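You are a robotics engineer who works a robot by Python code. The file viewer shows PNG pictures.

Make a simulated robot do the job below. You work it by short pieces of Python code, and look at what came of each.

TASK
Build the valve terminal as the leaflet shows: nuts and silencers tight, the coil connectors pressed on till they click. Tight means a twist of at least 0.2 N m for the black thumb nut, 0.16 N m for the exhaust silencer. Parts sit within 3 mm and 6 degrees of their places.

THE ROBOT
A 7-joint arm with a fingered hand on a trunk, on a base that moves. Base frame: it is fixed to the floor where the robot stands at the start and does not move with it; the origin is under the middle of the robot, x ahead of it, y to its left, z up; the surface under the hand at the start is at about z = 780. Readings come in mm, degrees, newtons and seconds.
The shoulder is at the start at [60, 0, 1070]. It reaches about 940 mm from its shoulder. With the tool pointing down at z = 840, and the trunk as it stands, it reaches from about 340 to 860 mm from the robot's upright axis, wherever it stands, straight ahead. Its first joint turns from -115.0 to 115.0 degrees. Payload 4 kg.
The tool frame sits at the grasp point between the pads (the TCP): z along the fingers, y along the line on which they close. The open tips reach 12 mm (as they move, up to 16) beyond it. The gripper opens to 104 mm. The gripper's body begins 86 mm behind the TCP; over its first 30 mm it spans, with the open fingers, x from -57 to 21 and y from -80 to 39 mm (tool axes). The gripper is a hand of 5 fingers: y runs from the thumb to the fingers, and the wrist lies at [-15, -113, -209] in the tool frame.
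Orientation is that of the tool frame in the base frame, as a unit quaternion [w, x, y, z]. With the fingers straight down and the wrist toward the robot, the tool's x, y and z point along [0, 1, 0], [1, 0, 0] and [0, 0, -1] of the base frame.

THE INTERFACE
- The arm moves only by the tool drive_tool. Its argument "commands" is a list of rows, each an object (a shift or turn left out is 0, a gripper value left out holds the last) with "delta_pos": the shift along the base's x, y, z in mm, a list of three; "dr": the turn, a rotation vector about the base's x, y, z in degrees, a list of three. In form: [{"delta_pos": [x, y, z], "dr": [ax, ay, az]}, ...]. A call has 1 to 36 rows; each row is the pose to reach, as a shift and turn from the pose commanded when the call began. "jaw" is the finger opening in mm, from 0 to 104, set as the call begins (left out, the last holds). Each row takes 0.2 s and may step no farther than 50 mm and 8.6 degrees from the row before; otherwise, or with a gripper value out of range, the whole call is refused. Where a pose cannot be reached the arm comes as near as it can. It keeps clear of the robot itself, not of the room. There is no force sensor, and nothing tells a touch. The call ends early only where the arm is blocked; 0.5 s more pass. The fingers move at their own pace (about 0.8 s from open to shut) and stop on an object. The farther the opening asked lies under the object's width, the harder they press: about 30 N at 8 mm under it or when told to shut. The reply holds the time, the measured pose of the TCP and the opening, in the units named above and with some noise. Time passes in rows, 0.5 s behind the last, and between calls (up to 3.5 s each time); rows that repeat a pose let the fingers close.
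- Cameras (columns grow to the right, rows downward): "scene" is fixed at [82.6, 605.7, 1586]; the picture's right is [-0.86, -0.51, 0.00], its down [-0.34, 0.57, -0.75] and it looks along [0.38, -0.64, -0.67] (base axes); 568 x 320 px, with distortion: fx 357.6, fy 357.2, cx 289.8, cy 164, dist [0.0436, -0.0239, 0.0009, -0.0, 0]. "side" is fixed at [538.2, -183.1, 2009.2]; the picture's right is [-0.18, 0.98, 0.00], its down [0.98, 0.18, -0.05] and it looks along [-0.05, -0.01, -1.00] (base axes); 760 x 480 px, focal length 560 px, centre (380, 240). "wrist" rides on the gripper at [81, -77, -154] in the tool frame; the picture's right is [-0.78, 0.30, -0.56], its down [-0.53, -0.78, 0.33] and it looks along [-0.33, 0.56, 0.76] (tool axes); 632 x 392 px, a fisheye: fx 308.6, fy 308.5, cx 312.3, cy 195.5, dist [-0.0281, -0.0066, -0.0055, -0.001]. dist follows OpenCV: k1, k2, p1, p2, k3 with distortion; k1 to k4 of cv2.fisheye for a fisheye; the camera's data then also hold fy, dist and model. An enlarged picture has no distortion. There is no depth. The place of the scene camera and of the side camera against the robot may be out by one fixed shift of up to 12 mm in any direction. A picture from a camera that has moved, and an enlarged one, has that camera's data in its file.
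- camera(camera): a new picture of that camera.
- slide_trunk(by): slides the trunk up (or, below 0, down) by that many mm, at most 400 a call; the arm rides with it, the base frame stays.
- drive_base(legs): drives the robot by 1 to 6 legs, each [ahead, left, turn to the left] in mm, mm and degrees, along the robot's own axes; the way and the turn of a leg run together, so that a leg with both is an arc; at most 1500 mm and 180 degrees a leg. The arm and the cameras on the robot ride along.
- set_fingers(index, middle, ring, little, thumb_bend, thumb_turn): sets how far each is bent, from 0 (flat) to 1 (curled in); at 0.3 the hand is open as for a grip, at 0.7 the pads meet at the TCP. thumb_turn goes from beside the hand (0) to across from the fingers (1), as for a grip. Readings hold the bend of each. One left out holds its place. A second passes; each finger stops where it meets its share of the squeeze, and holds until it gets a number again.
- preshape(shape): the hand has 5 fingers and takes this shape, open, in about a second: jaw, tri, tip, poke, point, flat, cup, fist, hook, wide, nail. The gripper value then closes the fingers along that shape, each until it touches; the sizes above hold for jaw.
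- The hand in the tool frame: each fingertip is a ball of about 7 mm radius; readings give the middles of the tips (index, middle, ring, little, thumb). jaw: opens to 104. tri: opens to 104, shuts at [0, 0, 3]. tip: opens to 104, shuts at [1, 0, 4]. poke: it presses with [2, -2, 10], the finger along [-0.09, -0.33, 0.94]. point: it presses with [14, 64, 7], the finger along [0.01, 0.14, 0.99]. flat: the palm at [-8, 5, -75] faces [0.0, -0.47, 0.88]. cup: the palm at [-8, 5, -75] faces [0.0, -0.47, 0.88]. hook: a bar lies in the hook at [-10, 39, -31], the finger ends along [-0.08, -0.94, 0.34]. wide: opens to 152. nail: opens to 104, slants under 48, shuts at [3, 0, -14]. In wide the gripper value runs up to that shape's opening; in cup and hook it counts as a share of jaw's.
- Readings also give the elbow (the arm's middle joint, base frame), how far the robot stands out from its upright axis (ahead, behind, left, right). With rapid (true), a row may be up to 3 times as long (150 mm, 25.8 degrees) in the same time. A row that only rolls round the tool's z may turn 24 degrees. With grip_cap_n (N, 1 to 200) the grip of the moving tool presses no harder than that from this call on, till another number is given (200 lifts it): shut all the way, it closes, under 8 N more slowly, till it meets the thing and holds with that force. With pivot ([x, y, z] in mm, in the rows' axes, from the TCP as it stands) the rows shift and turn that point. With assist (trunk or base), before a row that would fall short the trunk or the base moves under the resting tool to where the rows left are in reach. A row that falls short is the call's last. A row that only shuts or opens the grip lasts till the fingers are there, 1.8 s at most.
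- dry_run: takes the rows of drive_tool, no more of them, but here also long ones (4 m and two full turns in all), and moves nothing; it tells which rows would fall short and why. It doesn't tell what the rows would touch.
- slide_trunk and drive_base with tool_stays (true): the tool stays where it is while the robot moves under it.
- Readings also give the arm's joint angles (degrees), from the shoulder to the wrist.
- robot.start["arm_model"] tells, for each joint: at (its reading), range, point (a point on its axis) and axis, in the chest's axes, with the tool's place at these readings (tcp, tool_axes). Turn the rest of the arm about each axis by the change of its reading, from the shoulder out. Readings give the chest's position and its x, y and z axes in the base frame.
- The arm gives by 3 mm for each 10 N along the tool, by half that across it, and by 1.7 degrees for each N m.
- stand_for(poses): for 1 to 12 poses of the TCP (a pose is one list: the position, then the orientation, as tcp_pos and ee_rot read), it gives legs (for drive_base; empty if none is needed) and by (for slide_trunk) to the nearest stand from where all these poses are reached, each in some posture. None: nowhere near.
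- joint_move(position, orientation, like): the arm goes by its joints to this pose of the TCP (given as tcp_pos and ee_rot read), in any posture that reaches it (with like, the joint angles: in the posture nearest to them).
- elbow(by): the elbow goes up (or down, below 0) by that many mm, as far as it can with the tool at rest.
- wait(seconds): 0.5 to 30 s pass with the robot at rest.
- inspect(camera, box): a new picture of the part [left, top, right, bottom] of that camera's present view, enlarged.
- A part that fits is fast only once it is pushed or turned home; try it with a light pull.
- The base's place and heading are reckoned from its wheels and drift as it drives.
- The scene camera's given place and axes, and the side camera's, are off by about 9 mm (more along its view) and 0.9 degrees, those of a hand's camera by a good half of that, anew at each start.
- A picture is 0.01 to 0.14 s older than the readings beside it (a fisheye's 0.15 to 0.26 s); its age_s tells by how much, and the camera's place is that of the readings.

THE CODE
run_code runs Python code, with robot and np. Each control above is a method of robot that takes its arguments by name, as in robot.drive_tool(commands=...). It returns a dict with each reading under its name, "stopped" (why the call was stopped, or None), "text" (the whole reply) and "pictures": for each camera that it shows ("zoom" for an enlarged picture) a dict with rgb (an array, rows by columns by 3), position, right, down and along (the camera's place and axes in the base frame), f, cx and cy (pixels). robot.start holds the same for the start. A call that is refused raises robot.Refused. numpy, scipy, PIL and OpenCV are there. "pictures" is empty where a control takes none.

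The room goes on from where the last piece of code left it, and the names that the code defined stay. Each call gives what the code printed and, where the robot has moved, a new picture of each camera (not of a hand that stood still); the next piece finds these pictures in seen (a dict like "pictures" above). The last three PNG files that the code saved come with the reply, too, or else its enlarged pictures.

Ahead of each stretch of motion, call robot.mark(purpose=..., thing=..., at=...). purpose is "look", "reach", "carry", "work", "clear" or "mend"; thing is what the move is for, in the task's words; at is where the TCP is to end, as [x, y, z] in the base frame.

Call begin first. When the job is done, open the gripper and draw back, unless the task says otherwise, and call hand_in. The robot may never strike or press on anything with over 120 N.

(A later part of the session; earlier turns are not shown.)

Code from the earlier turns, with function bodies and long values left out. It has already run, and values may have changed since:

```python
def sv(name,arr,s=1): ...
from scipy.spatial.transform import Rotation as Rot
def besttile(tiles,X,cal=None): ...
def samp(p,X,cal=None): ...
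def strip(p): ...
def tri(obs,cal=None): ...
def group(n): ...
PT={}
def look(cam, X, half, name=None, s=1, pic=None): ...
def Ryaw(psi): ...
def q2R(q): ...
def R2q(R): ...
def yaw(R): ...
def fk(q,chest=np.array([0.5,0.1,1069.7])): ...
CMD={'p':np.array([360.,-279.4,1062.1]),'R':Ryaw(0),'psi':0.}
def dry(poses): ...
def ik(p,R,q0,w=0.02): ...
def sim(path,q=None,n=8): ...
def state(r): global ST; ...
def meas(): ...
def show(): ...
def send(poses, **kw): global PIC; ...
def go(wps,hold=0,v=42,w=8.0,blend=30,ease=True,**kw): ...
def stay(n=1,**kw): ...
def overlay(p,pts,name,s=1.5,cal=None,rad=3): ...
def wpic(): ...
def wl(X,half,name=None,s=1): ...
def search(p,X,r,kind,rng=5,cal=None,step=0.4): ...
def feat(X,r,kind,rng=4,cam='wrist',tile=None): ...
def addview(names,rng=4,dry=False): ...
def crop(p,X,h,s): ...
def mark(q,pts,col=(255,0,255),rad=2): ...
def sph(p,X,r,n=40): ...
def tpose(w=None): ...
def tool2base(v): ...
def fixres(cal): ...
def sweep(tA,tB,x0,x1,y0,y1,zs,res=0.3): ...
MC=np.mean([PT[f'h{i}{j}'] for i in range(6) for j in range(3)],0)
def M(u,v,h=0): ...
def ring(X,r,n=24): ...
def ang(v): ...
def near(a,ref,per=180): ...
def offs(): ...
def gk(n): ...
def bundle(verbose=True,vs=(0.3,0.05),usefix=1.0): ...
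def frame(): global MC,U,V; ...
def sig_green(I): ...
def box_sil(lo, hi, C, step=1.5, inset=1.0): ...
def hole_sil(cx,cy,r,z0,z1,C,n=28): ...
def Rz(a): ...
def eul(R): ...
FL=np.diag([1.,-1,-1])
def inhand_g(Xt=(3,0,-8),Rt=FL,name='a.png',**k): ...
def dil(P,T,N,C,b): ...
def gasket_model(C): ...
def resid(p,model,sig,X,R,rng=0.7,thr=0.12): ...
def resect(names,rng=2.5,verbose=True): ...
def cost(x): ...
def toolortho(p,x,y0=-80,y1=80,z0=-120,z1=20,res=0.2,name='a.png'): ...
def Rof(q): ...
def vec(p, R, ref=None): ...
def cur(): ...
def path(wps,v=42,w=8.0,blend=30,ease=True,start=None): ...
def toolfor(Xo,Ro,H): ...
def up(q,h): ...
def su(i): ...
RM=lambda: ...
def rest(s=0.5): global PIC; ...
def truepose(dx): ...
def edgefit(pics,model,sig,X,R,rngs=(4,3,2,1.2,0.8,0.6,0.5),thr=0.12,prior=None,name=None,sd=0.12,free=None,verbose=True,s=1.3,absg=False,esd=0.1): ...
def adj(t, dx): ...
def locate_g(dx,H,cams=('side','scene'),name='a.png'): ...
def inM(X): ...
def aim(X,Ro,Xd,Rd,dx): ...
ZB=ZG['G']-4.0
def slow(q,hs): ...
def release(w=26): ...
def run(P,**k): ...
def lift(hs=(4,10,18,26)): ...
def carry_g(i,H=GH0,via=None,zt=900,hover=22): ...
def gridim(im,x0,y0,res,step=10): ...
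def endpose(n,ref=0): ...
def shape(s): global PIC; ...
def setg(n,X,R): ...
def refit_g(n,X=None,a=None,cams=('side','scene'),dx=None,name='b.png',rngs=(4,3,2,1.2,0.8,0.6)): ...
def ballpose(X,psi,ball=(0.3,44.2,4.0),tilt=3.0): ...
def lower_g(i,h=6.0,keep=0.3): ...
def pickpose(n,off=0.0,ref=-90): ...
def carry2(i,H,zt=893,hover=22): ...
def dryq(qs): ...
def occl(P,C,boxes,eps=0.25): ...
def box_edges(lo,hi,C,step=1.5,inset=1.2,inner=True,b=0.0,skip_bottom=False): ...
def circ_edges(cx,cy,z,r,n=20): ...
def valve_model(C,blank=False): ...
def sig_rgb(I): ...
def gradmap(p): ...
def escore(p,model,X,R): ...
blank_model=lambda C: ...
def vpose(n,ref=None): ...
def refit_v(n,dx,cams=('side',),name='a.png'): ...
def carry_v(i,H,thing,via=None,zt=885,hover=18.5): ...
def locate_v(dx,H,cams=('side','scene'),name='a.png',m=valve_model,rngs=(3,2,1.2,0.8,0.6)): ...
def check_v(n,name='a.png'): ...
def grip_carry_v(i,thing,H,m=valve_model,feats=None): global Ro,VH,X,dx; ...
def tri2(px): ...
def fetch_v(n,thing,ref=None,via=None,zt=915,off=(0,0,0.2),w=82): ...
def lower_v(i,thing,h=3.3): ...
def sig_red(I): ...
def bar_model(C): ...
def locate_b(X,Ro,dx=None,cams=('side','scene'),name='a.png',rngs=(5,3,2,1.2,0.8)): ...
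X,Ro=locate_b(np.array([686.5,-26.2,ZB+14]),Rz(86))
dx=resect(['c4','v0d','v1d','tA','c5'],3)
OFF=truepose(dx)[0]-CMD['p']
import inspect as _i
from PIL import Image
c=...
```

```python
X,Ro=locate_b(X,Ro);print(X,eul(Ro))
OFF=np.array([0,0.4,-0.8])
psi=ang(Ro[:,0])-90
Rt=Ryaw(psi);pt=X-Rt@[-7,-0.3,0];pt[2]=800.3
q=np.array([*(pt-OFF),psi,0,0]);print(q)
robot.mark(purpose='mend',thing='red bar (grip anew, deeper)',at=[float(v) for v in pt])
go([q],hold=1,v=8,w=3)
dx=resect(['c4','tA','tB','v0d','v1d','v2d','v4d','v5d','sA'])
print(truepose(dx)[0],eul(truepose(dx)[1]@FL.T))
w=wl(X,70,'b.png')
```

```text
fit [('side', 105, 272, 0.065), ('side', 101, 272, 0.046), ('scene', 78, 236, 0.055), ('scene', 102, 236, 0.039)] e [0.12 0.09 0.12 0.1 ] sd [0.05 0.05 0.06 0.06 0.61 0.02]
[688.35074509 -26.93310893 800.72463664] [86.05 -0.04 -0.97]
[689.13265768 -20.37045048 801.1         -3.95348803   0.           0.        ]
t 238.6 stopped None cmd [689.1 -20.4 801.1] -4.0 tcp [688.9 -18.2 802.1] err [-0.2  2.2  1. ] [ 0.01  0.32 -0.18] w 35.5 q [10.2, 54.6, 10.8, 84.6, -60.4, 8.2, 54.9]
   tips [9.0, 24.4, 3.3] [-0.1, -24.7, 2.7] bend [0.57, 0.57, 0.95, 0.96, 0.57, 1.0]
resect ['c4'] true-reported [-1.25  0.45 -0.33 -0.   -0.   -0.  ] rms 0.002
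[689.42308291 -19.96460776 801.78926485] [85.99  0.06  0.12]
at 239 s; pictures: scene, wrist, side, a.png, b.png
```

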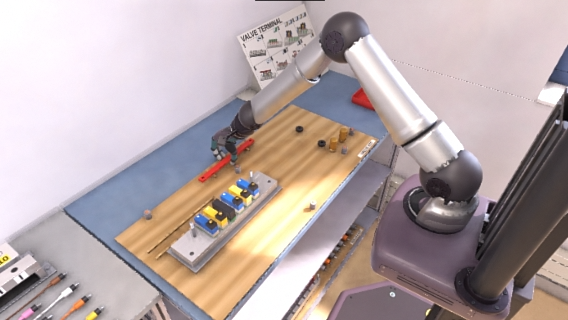

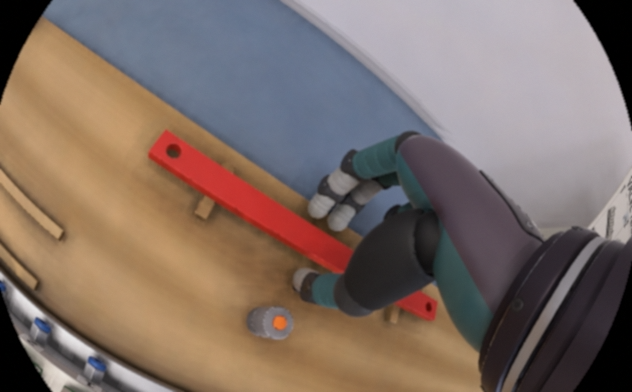

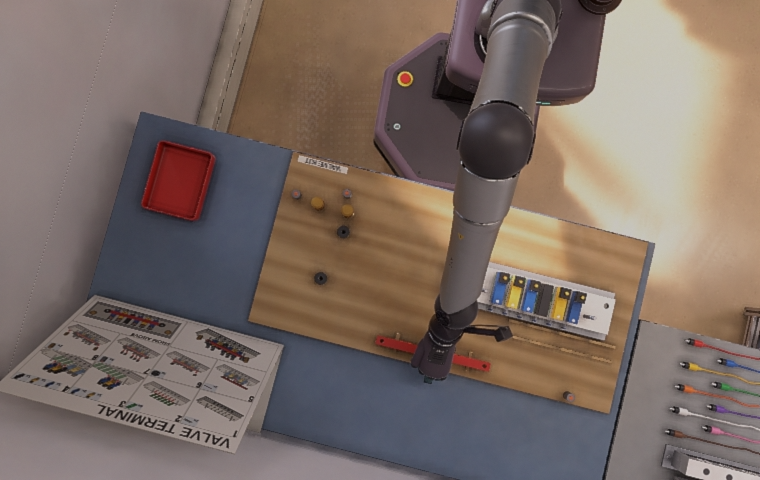

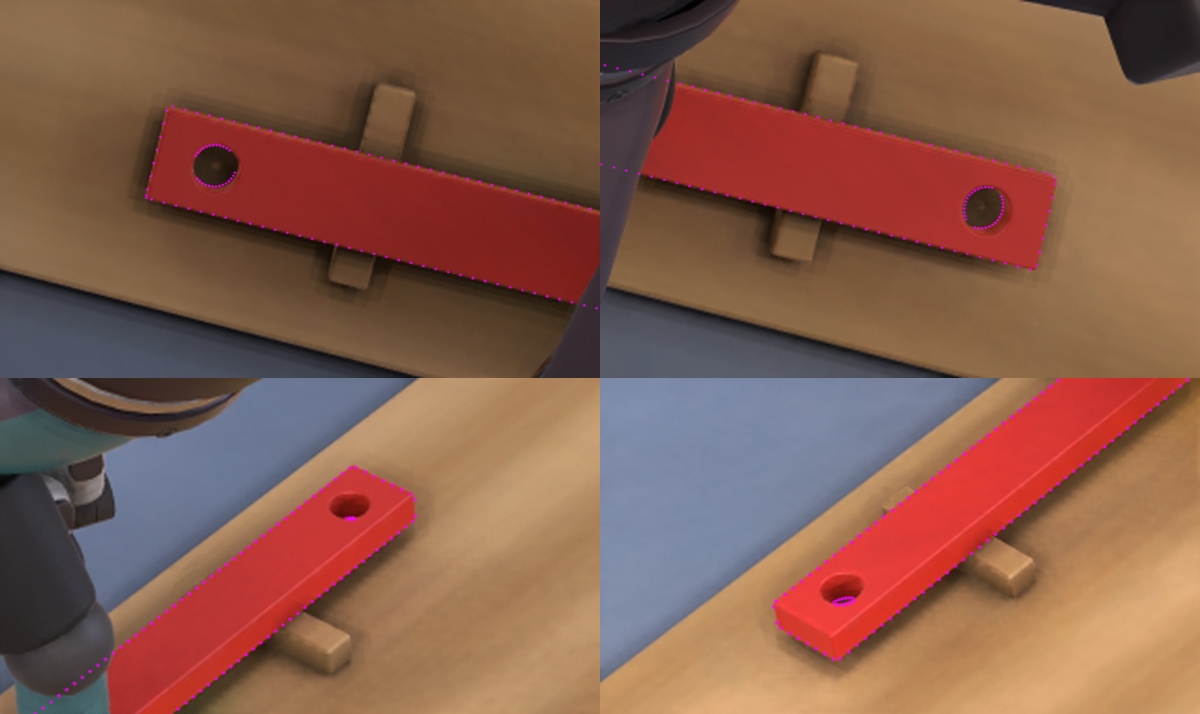

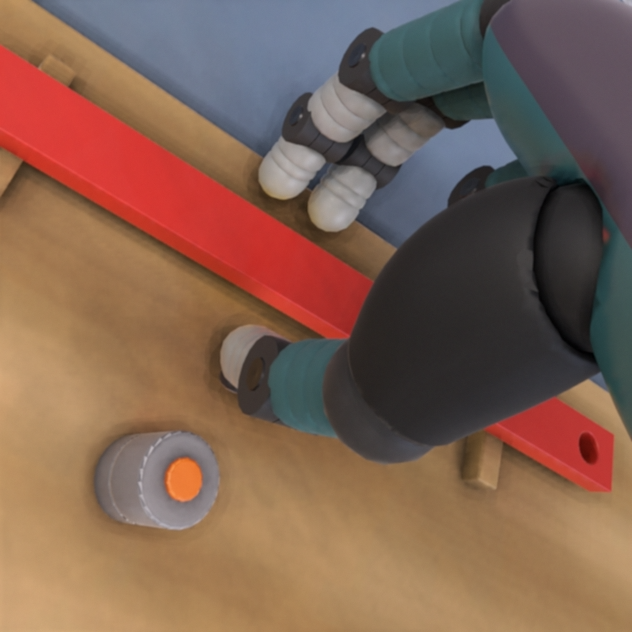

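```python
def barrel(X,Ro,name='a.png'):
    ps=[wl(X+Ro@[85,0,0],45),wl(X+Ro@[25,0,0],40),wl(X+Ro@[-100,0,0],35)]
    Xw,Rw=edgefit(ps,bar_model,sig_red,X,Ro,rngs=(3,2,1.2,0.8,0.5),thr=0.1,name=name,prior=np.array([5,5,5,2,.3,.3]))
    p,R=tpose();return Xw,Rw,((Xw-p)@R,R.T@Rw)
Xw,Rw,Hh=barrel(X,Ro);print(Xw-X,eul(Rw),Hh[0],tpose()[0])
```

```text
fit [('wrist', 111, 243, 0.028), ('wrist', 72, 243, 0.022), ('wrist', 41, 243, 0.03)] e [0.07 0.06 0.03] sd [0.18 0.14 0.35 0.21 0.28 0.11]
[ 0.93641581 -0.07290495  1.37121657] [86.16 -0.07 -0.89] [-6.67110328 -0.92231845  0.03214159] [690.67405824 -20.41576956 802.11863378]
at 239 s; pictures: a.png
```

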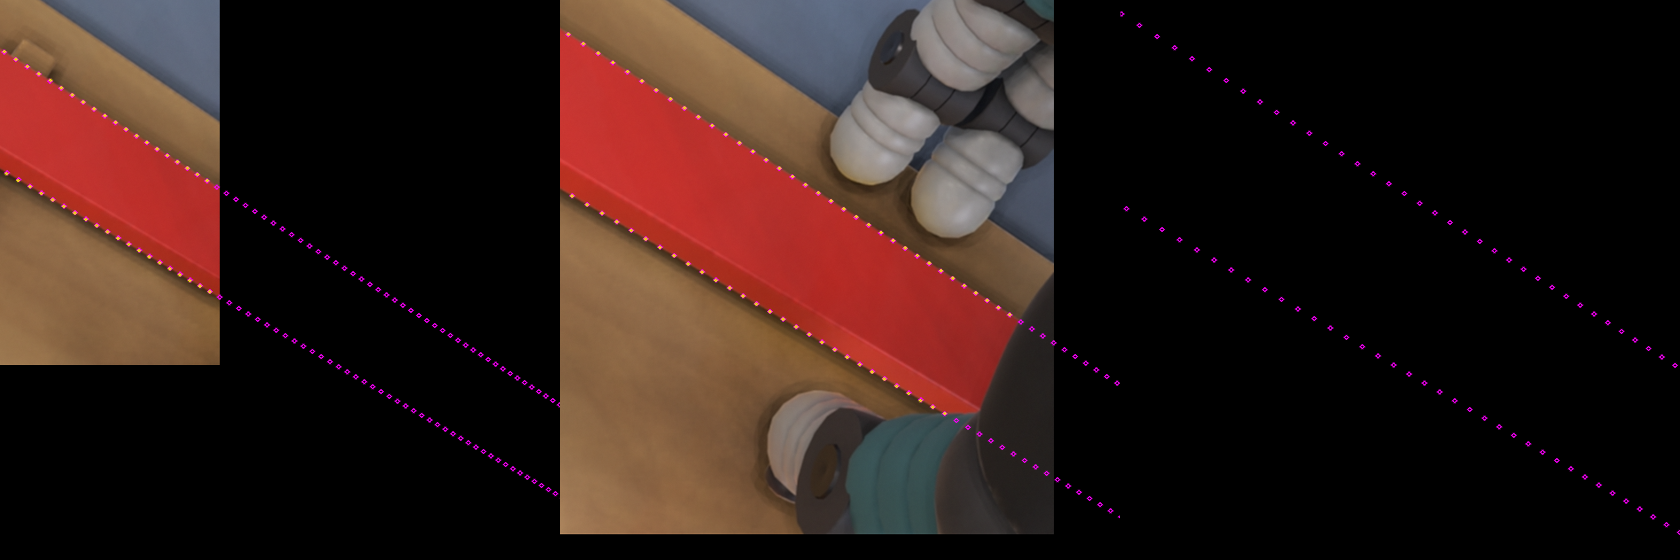

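```python
robot.mark(purpose='reach',thing='red bar',at=[float(v) for v in CMD['p']])
stay(1,jaw=0,grip_cap_n=14)
print(ST['fingertips'])
Xw,Rw,Hh=barrel(X,Ro,None);print(eul(Rw),Hh[0])
```

```text
t 240.1 stopped None cmd [689.1 -20.4 801.1] -4.0 tcp [688.6 -18.3 802. ] err [-0.5  2.1  0.9] [ 0.01  0.32 -0.18] w 14.5 q [10.2, 54.6, 10.8, 84.6, -60.4, 8.2, 55.0]
   tips [9.3, 12.7, 4.2] [0.6, -15.8, 3.6] bend [0.65, 0.65, 0.95, 0.96, 0.64, 1.0]
[[9.3, 12.7, 4.2], [-9.7, 14.1, 3.2], [-24.6, -7.5, -55.3], [-35.9, -8.8, -62.1], [0.6, -15.8, 3.6]]
fit [('wrist', 111, 243, 0.026), ('wrist', 61, 243, 0.02), ('wrist', 48, 243, 0.024)] e [0.07 0.07 0.03] sd [0.19 0.14 0.36 0.22 0.28 0.11]
[86.5   0.08 -0.94] [-7.22358442 -2.17673228 -0.37192706]
at 240 s; pictures: scene, wrist, side, 895_zoom.png, 896_zoom.png, 897_zoom.png
```

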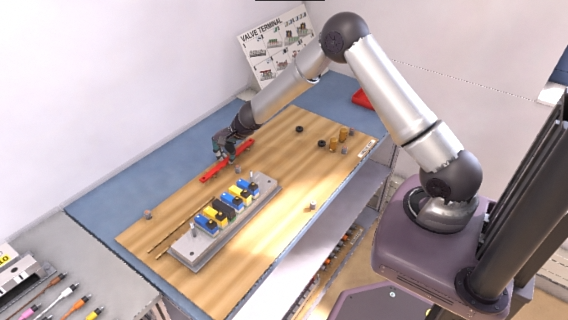

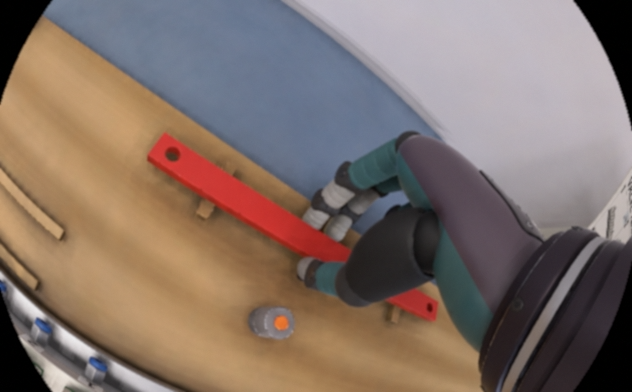

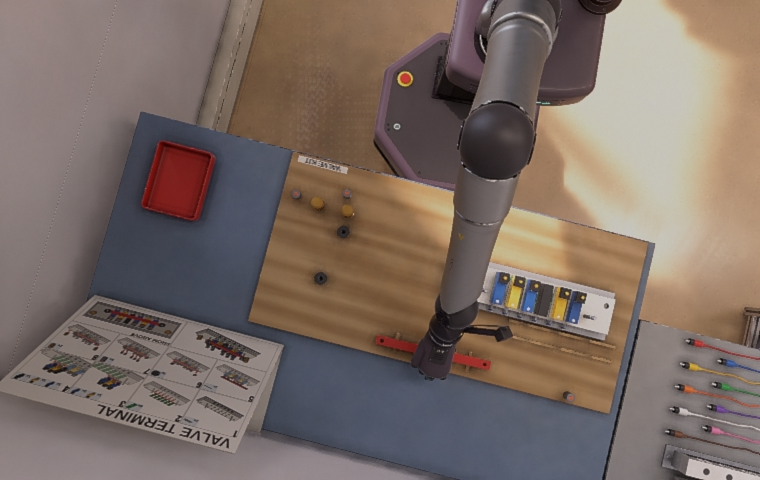

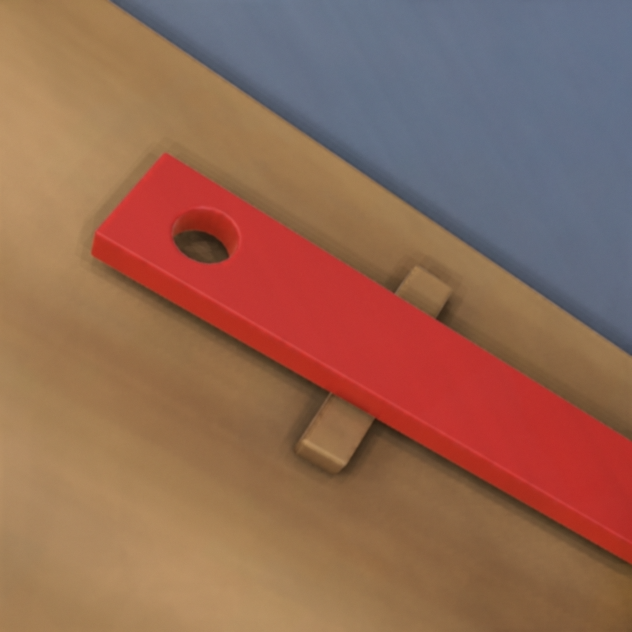

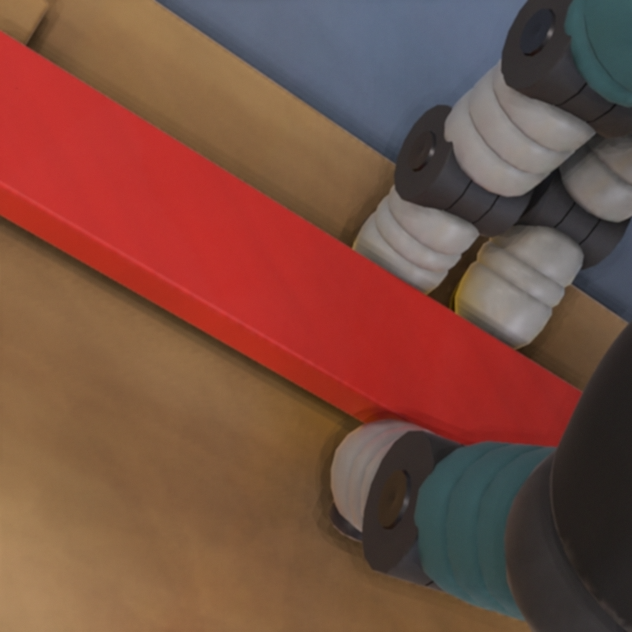

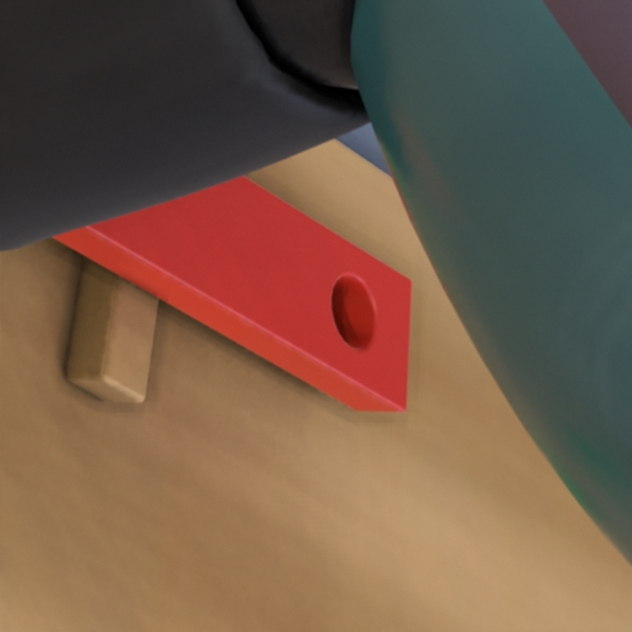

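```python
c=cur()
robot.mark(purpose='carry',thing='red bar',at=[float(v) for v in up(c,30)[:3]])
P,e=lift((3,8,16,24,30,30));run(P)
p,R=tpose();X=p+R@Hh[0];Ro=R@Hh[1]
Xw,Rw,Hh=barrel(X,Ro,None);print(eul(Rw),Hh[0])
X,Ro=locate_b(Xw,Rw);print(X,eul(Ro),Xw-X)
print(ST['fingertips'])
```

```text
t 242.0 stopped None cmd [689.1 -20.4 831.1] -4.0 tcp [688.6 -20.1 831.8] err [-0.5  0.3  0.7] [ 0.01  0.32 -0.18] w 14.1 q [14.2, 51.6, 16.7, 85.3, -58.3, 12.5, 50.1]
   tips [9.0, 13.6, 4.0] [-1.8, -14.2, 2.8] bend [0.65, 0.65, 1.0, 1.0, 0.65, 1.0]
fit [('wrist', 111, 243, 0.019), ('wrist', 61, 243, 0.009), ('wrist', 48, 243, 0.012)] e [-0.02 -0.02 -0.  ] sd [0.19 0.13 0.36 0.2  0.28 0.11]
[86.14 -1.77 -0.72] [-7.80327831 -0.86004418 -0.8644777 ]
fit [('side', 105, 272, 0.043), ('side', 103, 272, 0.048), ('scene', 72, 228, 0.012), ('scene', 103, 228, 0.023)] e [0.08 0.04 0.   0.03] sd [0.04 0.05 0.05 0.05 0.6  0.02]
[687.83777692 -27.69579555 831.09519372] [86.26 -1.57 -0.75] [ 0.74889452 -1.02123293  1.52265316]
[[9.0, 13.6, 4.0], [-9.7, 14.1, 3.2], [-25.2, -5.3, -65.2], [-36.9, -6.0, -70.3], [-1.8, -14.2, 2.8]]
at 242 s; pictures: scene, wrist, side, a.png
```

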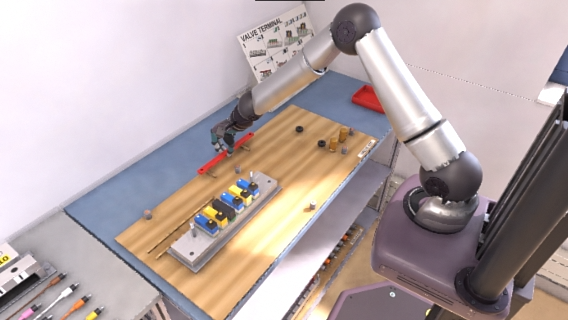

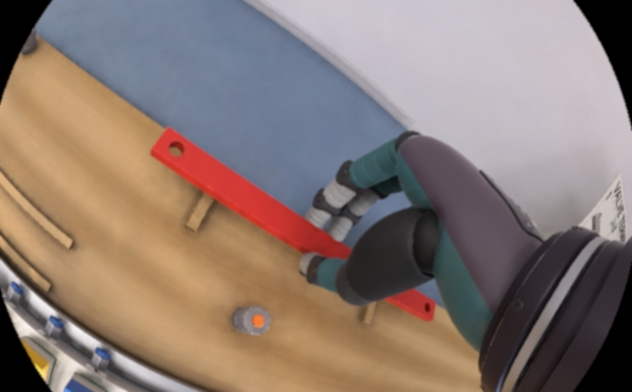

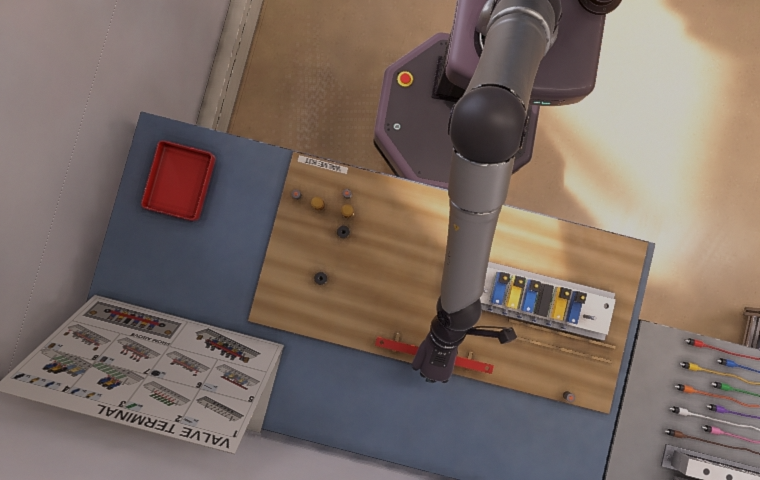

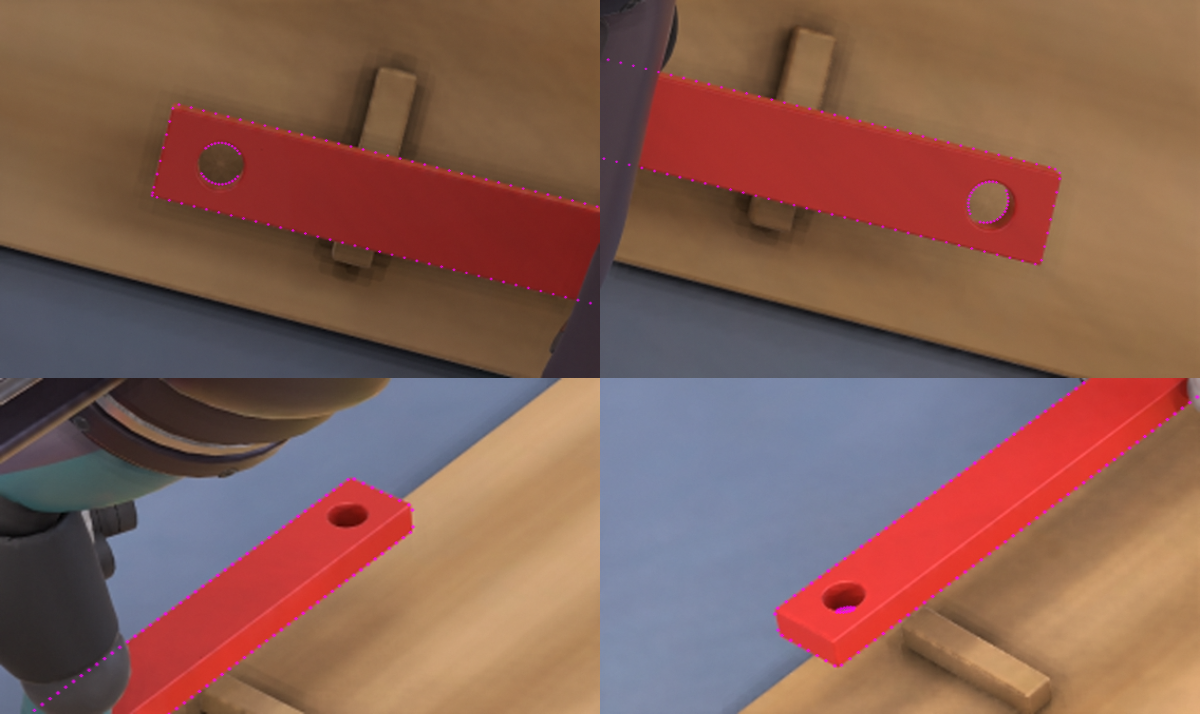

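```python
def holdc(X,Ro): return (CMD['R'].T@(X-CMD['p']),CMD['R'].T@Ro)
Ro=Ro@Rot.from_euler('x',0.8,degrees=True).as_matrix();print(eul(Ro))
Hc=holdc(X,Ro)
Rd=Rz(ang(PT['tB']-PT['tA']));Xs=(PT['tA']+PT['tB'])/2;print(inM(Xs),eul(Rd))
Xd=Xs+[0,0,17]
q=vec(*toolfor(Xd,Rd,Hc));print(q)
c=cur();m=(c*0.75+q*0.25);m[2]=q[2]+22;m2=up(q,18)
robot.mark(purpose='carry',thing='red bar',at=[float(v) for v in q[:3]])
go([m,m2,q],hold=2,v=32,blend=40)
X=CMD['p']+CMD['R']@Hc[0];Ro=CMD['R']@Hc[1]
X,Ro=locate_b(X,Ro);print(inM(X),eul(Ro))
for s in(-1,1):print(inM(X+Ro@[s*112,0,-8]))
```

```text
[86.26 -1.57  0.05]
[-0.025 12.    56.3  ] [85.6  0.   0. ]
[548.12211119 166.52764286 895.52614391  -4.62120702  -1.57362402   0.06990494]
t 245.5 stopped None cmd [548.1 166.5 895.5] -4.6 tcp [548.4 168.3 896.5] err [0.3 1.8 1. ] [-0.29 -0.07  0.16] w 13.0 q [-18.6, 30.8, 6.9, 108.2, -71.4, 22.5, 91.0]
   tips [7.7, 13.5, 3.9] [-1.8, -14.2, 2.8] bend [0.65, 0.65, 1.0, 1.0, 0.65, 1.0]
fit [('side', 109, 273, 0.053), ('side', 83, 273, 0.038), ('scene', 58, 248, 0.062), ('scene', 103, 248, 0.026)] e [-0.03 -0.07  0.04  0.05] sd [0.04 0.05 0.06 0.05 0.52 0.02]
[ 1.52666908 12.4124547  72.97037416] [86.68 -1.14 -0.34]
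[-110.27097514   14.58521174   62.74462855]
[113.64427566  10.32916158  67.1995695 ]
at 245 s; pictures: scene, wrist, side, a.png
```

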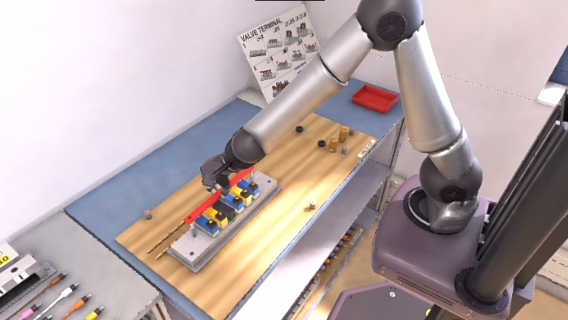

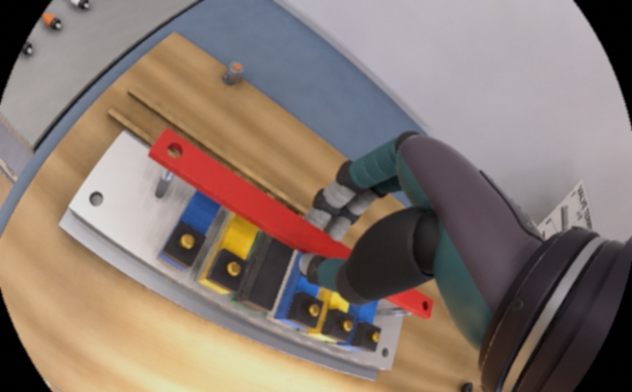

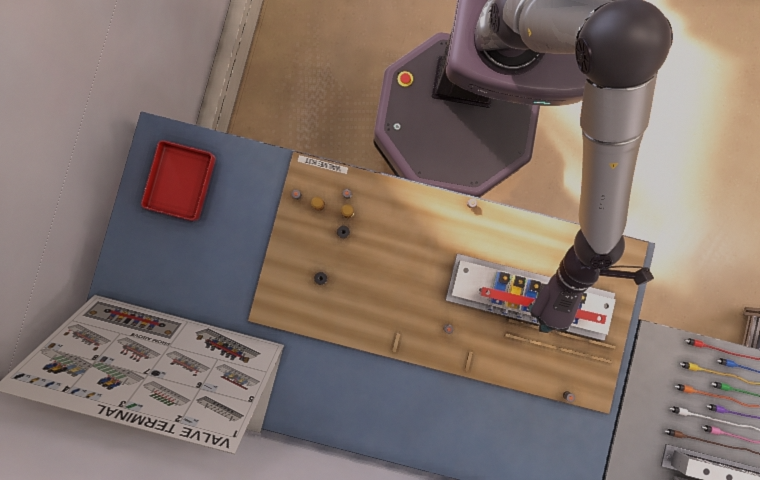

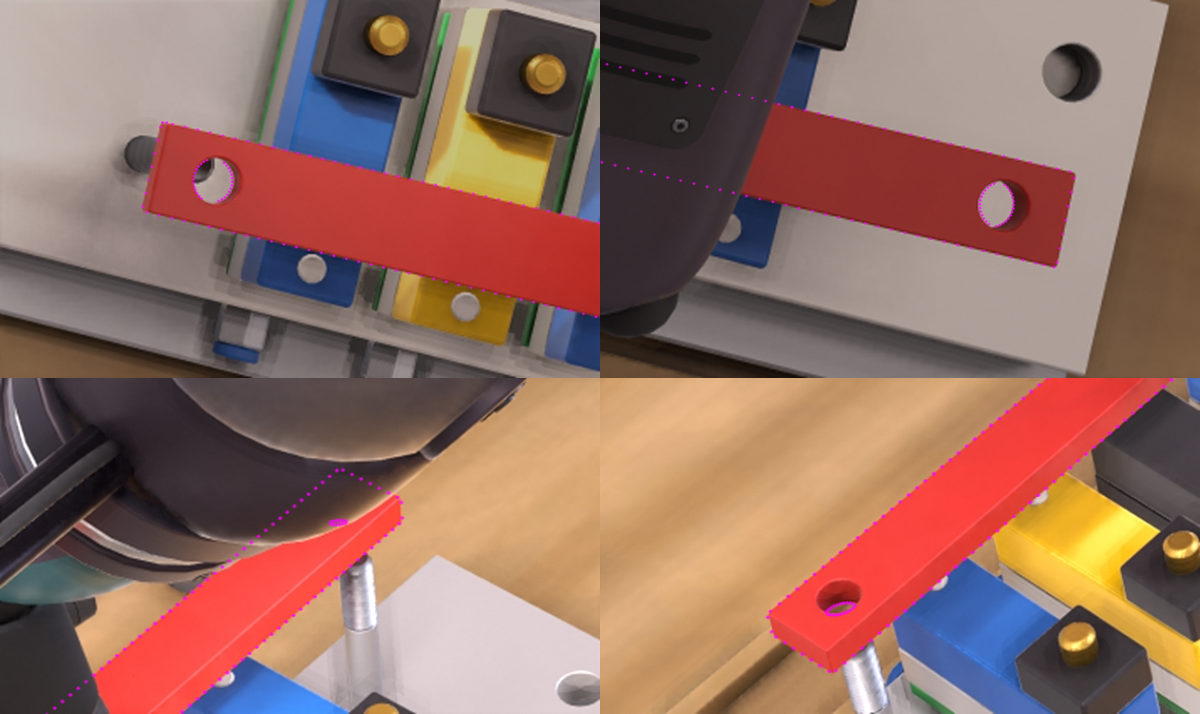

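```python
def barto(h,hold=1,**k):
    global X,Ro
    Ro_=Rz(eul(Ro)[0])@Rot.from_euler('y',eul(Ro)[1],degrees=True).as_matrix()
    Hc=holdc(X,Ro_);Xd=Xs.copy();Xd[2]=MC[2]+h
    q=vec(*toolfor(Xd,Rd,Hc));print(q)
    robot.mark(purpose='carry',thing='red bar',at=[float(v) for v in q[:3]])
    go([q],hold=hold,**k)
    X=CMD['p']+CMD['R']@Hc[0];Ro=CMD['R']@Hc[1]
    X,Ro=locate_b(X,Ro);print(inM(X),eul(Ro))
    for s in(-1,1):print(inM(X+Ro@[s*112,0,-8]))
barto(66.5,v=6,w=1.5)
sv('b.png',np.hstack([wl(PT['tB'],25)['rgb'],wl(PT['tA'],25)['rgb']]))
```

```text
[547.70125786 164.99658403 888.93972973  -5.7050545   -2.7086541    0.18719921]
t 246.9 stopped None cmd [547.7 165.  888.9] -5.7 tcp [548.4 165.4 890.2] err [0.7 0.4 1.3] [ 0.03 -0.13  0.19] w 13.1 q [-18.9, 32.0, 7.2, 108.1, -73.9, 24.1, 94.1]
   tips [7.7, 13.5, 3.9] [-0.1, -13.6, 2.2] bend [0.65, 0.66, 1.0, 1.0, 0.65, 1.0]
fit [('side', 111, 274, 0.057), ('side', 81, 274, 0.037), ('scene', 51, 250, 0.073), ('scene', 101, 250, 0.05)] e [-0.08 -0.1   0.03  0.05] sd [0.04 0.05 0.07 0.06 0.5  0.02]
[-0.17458736 11.63353417 66.55659523] [85.11  0.87 -0.97]
[-112.27980082   10.81293894   60.25201441]
[111.68645855  12.72205265  56.86528286]
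at 247 s; pictures: scene, wrist, side, a.png, b.png
```

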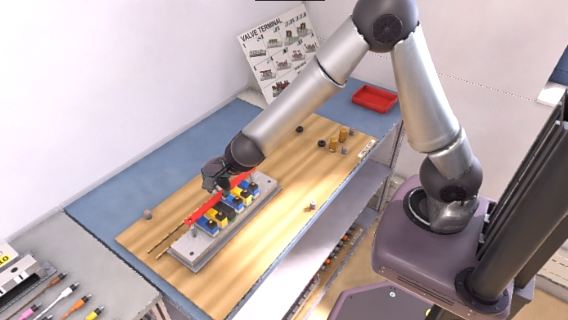

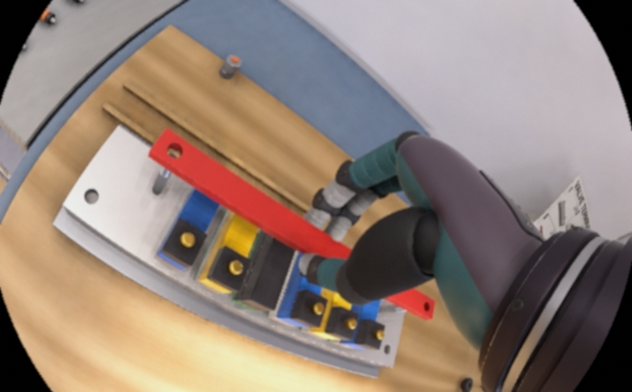

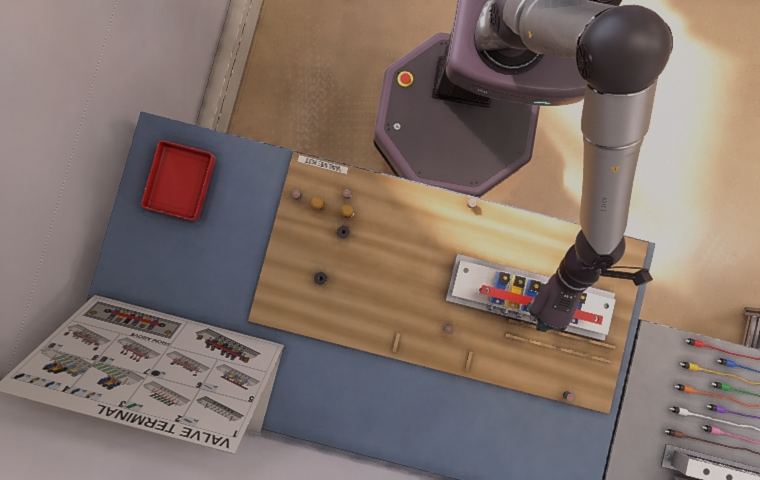

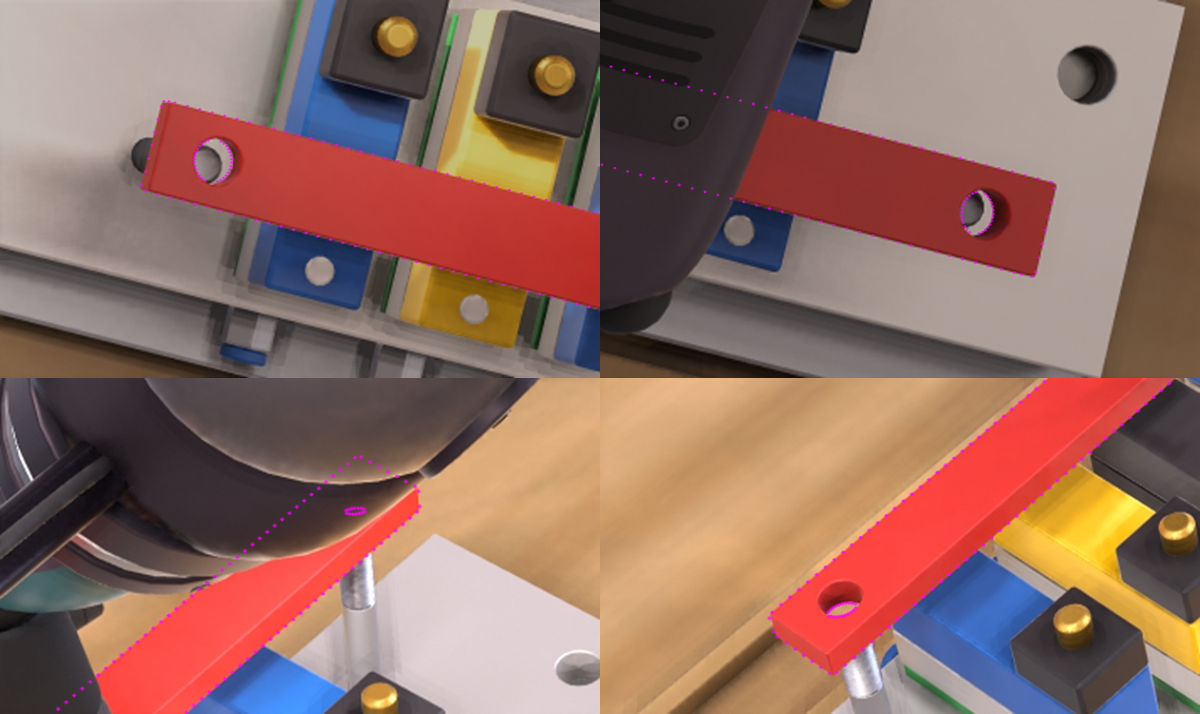

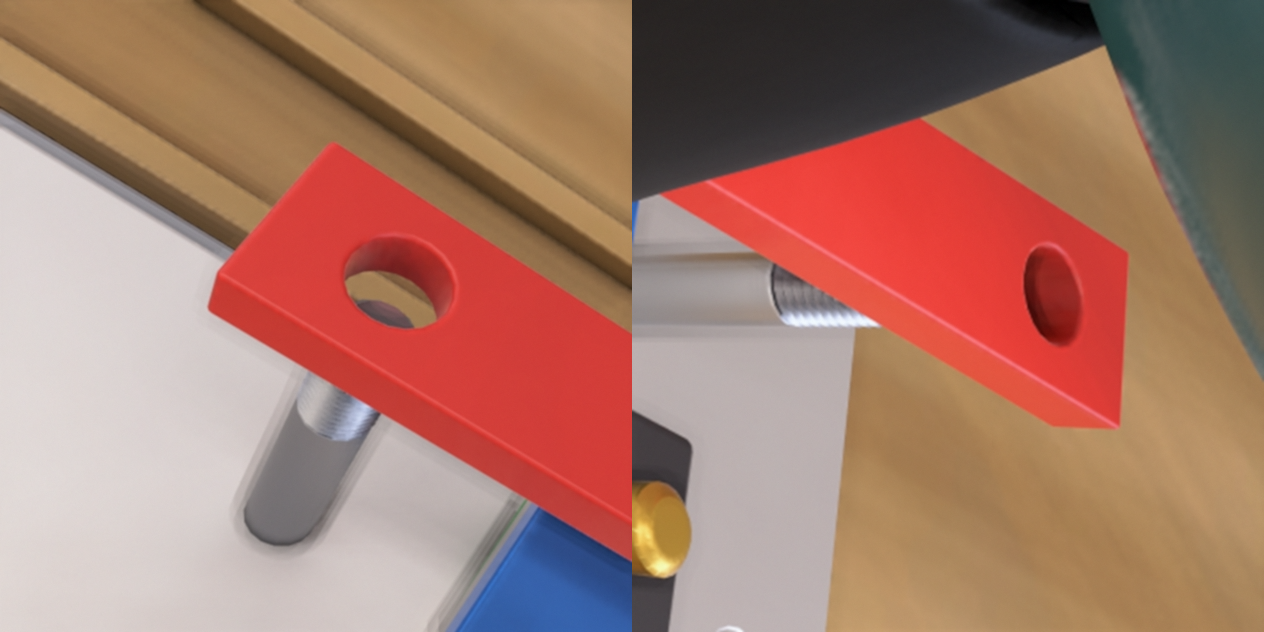

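```python
Ro_=Rz(eul(Ro)[0])@Rot.from_euler('y',eul(Ro)[1],degrees=True).as_matrix()
Hc=holdc(X,Ro_);Xd=Xs.copy();Xd[2]=MC[2]+66.2
qf=vec(*toolfor(Xd,Rd,Hc));c=cur();q=c+0.7*(qf-c);print(c,q)
robot.mark(purpose='carry',thing='red bar',at=[float(v) for v in up(q,-8)[:3]])
run(slow(q,(0,-1,-2.5,-4.5,-6.5,-8,-8)))
X=CMD['p']+CMD['R']@Hc[0];Ro=CMD['R']@Hc[1]
X,Ro=locate_b(X,Ro);print(inM(X),eul(Ro))
for s in(-1,1):print(inM(X+Ro@[s*112,0,-8]))
sv('b.png',np.hstack([wl(PT['tB'],25)['rgb'],wl(PT['tA'],25)['rgb']]))
```

```text
[547.70125786 164.99658403 888.93972973  -5.7050545   -2.7086541    0.18719921] [547.93001996 165.08901953 888.75377643  -5.36513225  -2.1024951    0.12435507]
t 248.4 stopped None cmd [547.9 165.1 880.8] -5.4 tcp [548.1 166.6 881.9] err [0.2 1.5 1.1] [-0.17 -0.18  0.26] w 13.5 q [-19.6, 32.8, 5.8, 108.5, -76.6, 22.2, 97.0]
   tips [7.7, 13.5, 3.9] [-0.1, -13.6, 2.2] bend [0.65, 0.66, 1.0, 1.0, 0.65, 1.0]
fit [('side', 109, 274, 0.053), ('side', 77, 274, 0.059), ('scene', 49, 252, 0.066), ('scene', 96, 252, 0.034)] e [-0.07 -0.12  0.02  0.09] sd [0.04 0.06 0.07 0.06 0.53 0.02]
[-0.76868156 11.73808882 59.13867352] [85.24  0.76 -1.23]
[-112.86401101   11.20604826   52.63067478]
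[111.11177002  12.6115993   49.65175977]
at 248 s; pictures: scene, wrist, side, a.png, b.png
```

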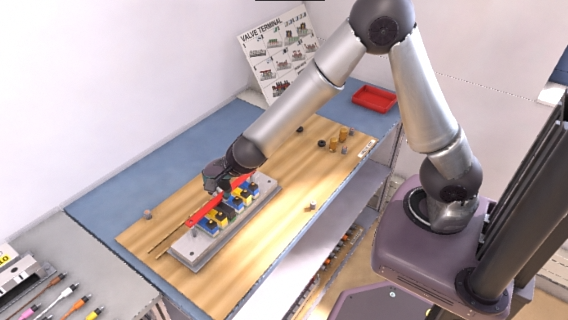

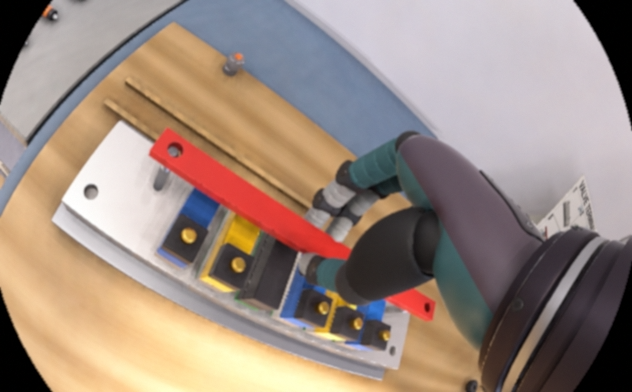

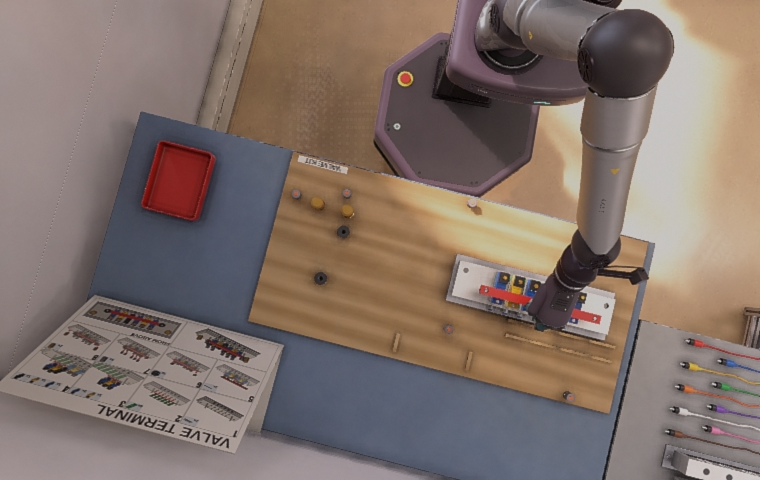

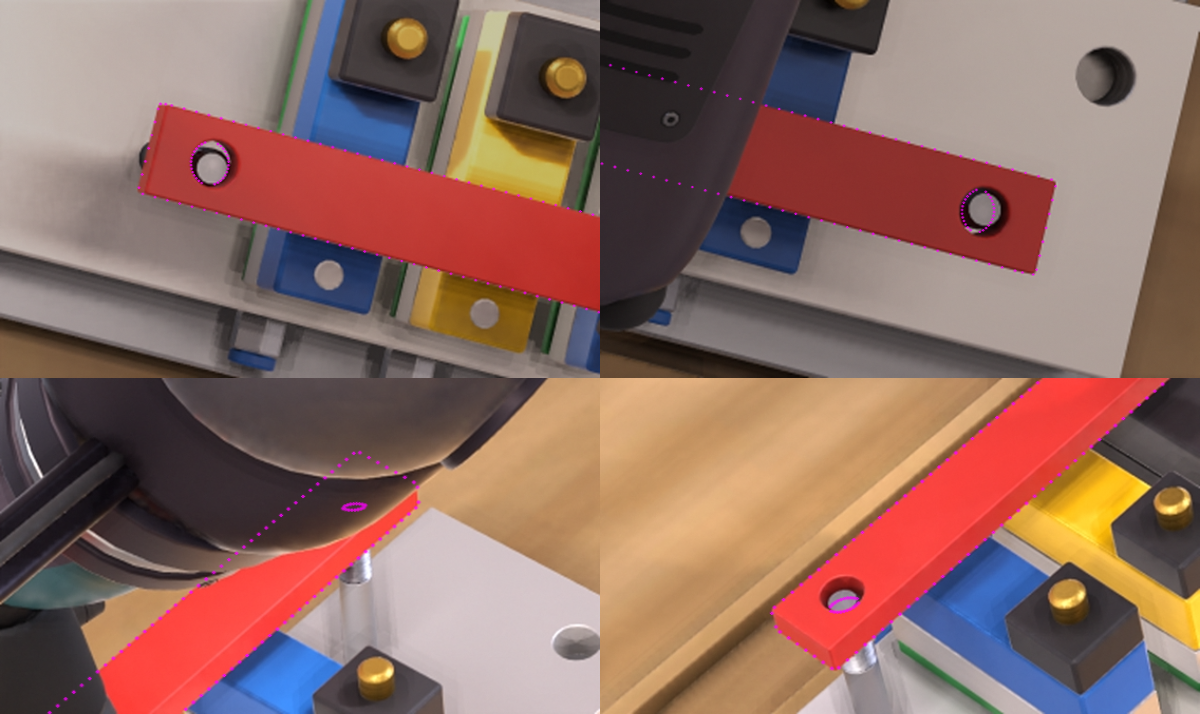

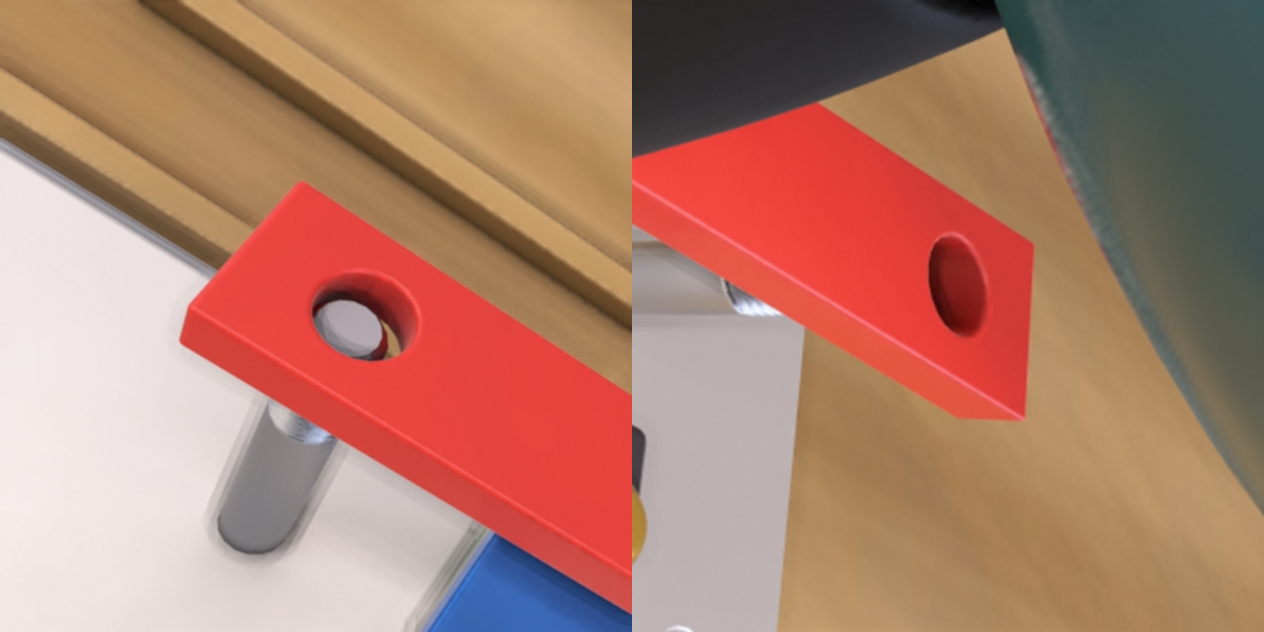

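```python
Ro_=Rz(eul(Ro)[0])@Rot.from_euler('y',eul(Ro)[1],degrees=True).as_matrix()
Hc=holdc(X,Ro_);Xd=Xs.copy();Xd[2]=MC[2]+46.3
qf=vec(*toolfor(Xd,Rd,Hc));c=cur();q=c+0.7*(qf-c);q[2]=qf[2];print(c,q)
robot.mark(purpose='carry',thing='red bar',at=[float(v) for v in q[:3]])
go([q],hold=1,v=4,w=1)
X=CMD['p']+CMD['R']@Hc[0];Ro=CMD['R']@Hc[1]
X,Ro=locate_b(X,Ro);print(inM(X),eul(Ro))
for s in(-1,1):print(inM(X+Ro@[s*112,0,-8]))
wl(X,45,'b.png')
```

```text
[547.93001996 165.08901953 880.75377643  -5.36513225  -2.1024951    0.12435507] [548.12465929 165.60751712 868.00393907  -5.11620882  -1.57257808   0.07436308]
t 250.0 stopped None cmd [548.1 165.6 868. ] -5.1 tcp [548.2 167.4 871.4] err [0.1 1.8 3.4] [-0.28  0.25  0.17] w 13.6 q [-20.5, 34.4, 4.6, 108.3, -79.1, 21.0, 100.1]
   tips [7.7, 13.5, 3.9] [0.2, -15.6, 2.8] bend [0.65, 0.66, 1.0, 1.0, 0.65, 1.0]
fit [('side', 109, 274, 0.064), ('side', 79, 274, 0.091), ('scene', 47, 254, 0.086), ('scene', 92, 254, 0.057)] e [-0.05 -0.06  0.03  0.07] sd [0.04 0.06 0.07 0.07 0.61 0.02]
[ 0.41773744 11.78702546 46.72582303] [85.22  1.51 -0.61]
[-111.75262556   11.13461287   41.68756727]
[112.16437154  12.60686124  35.77056688]
at 250 s; pictures: scene, wrist, side, a.png, b.png
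```

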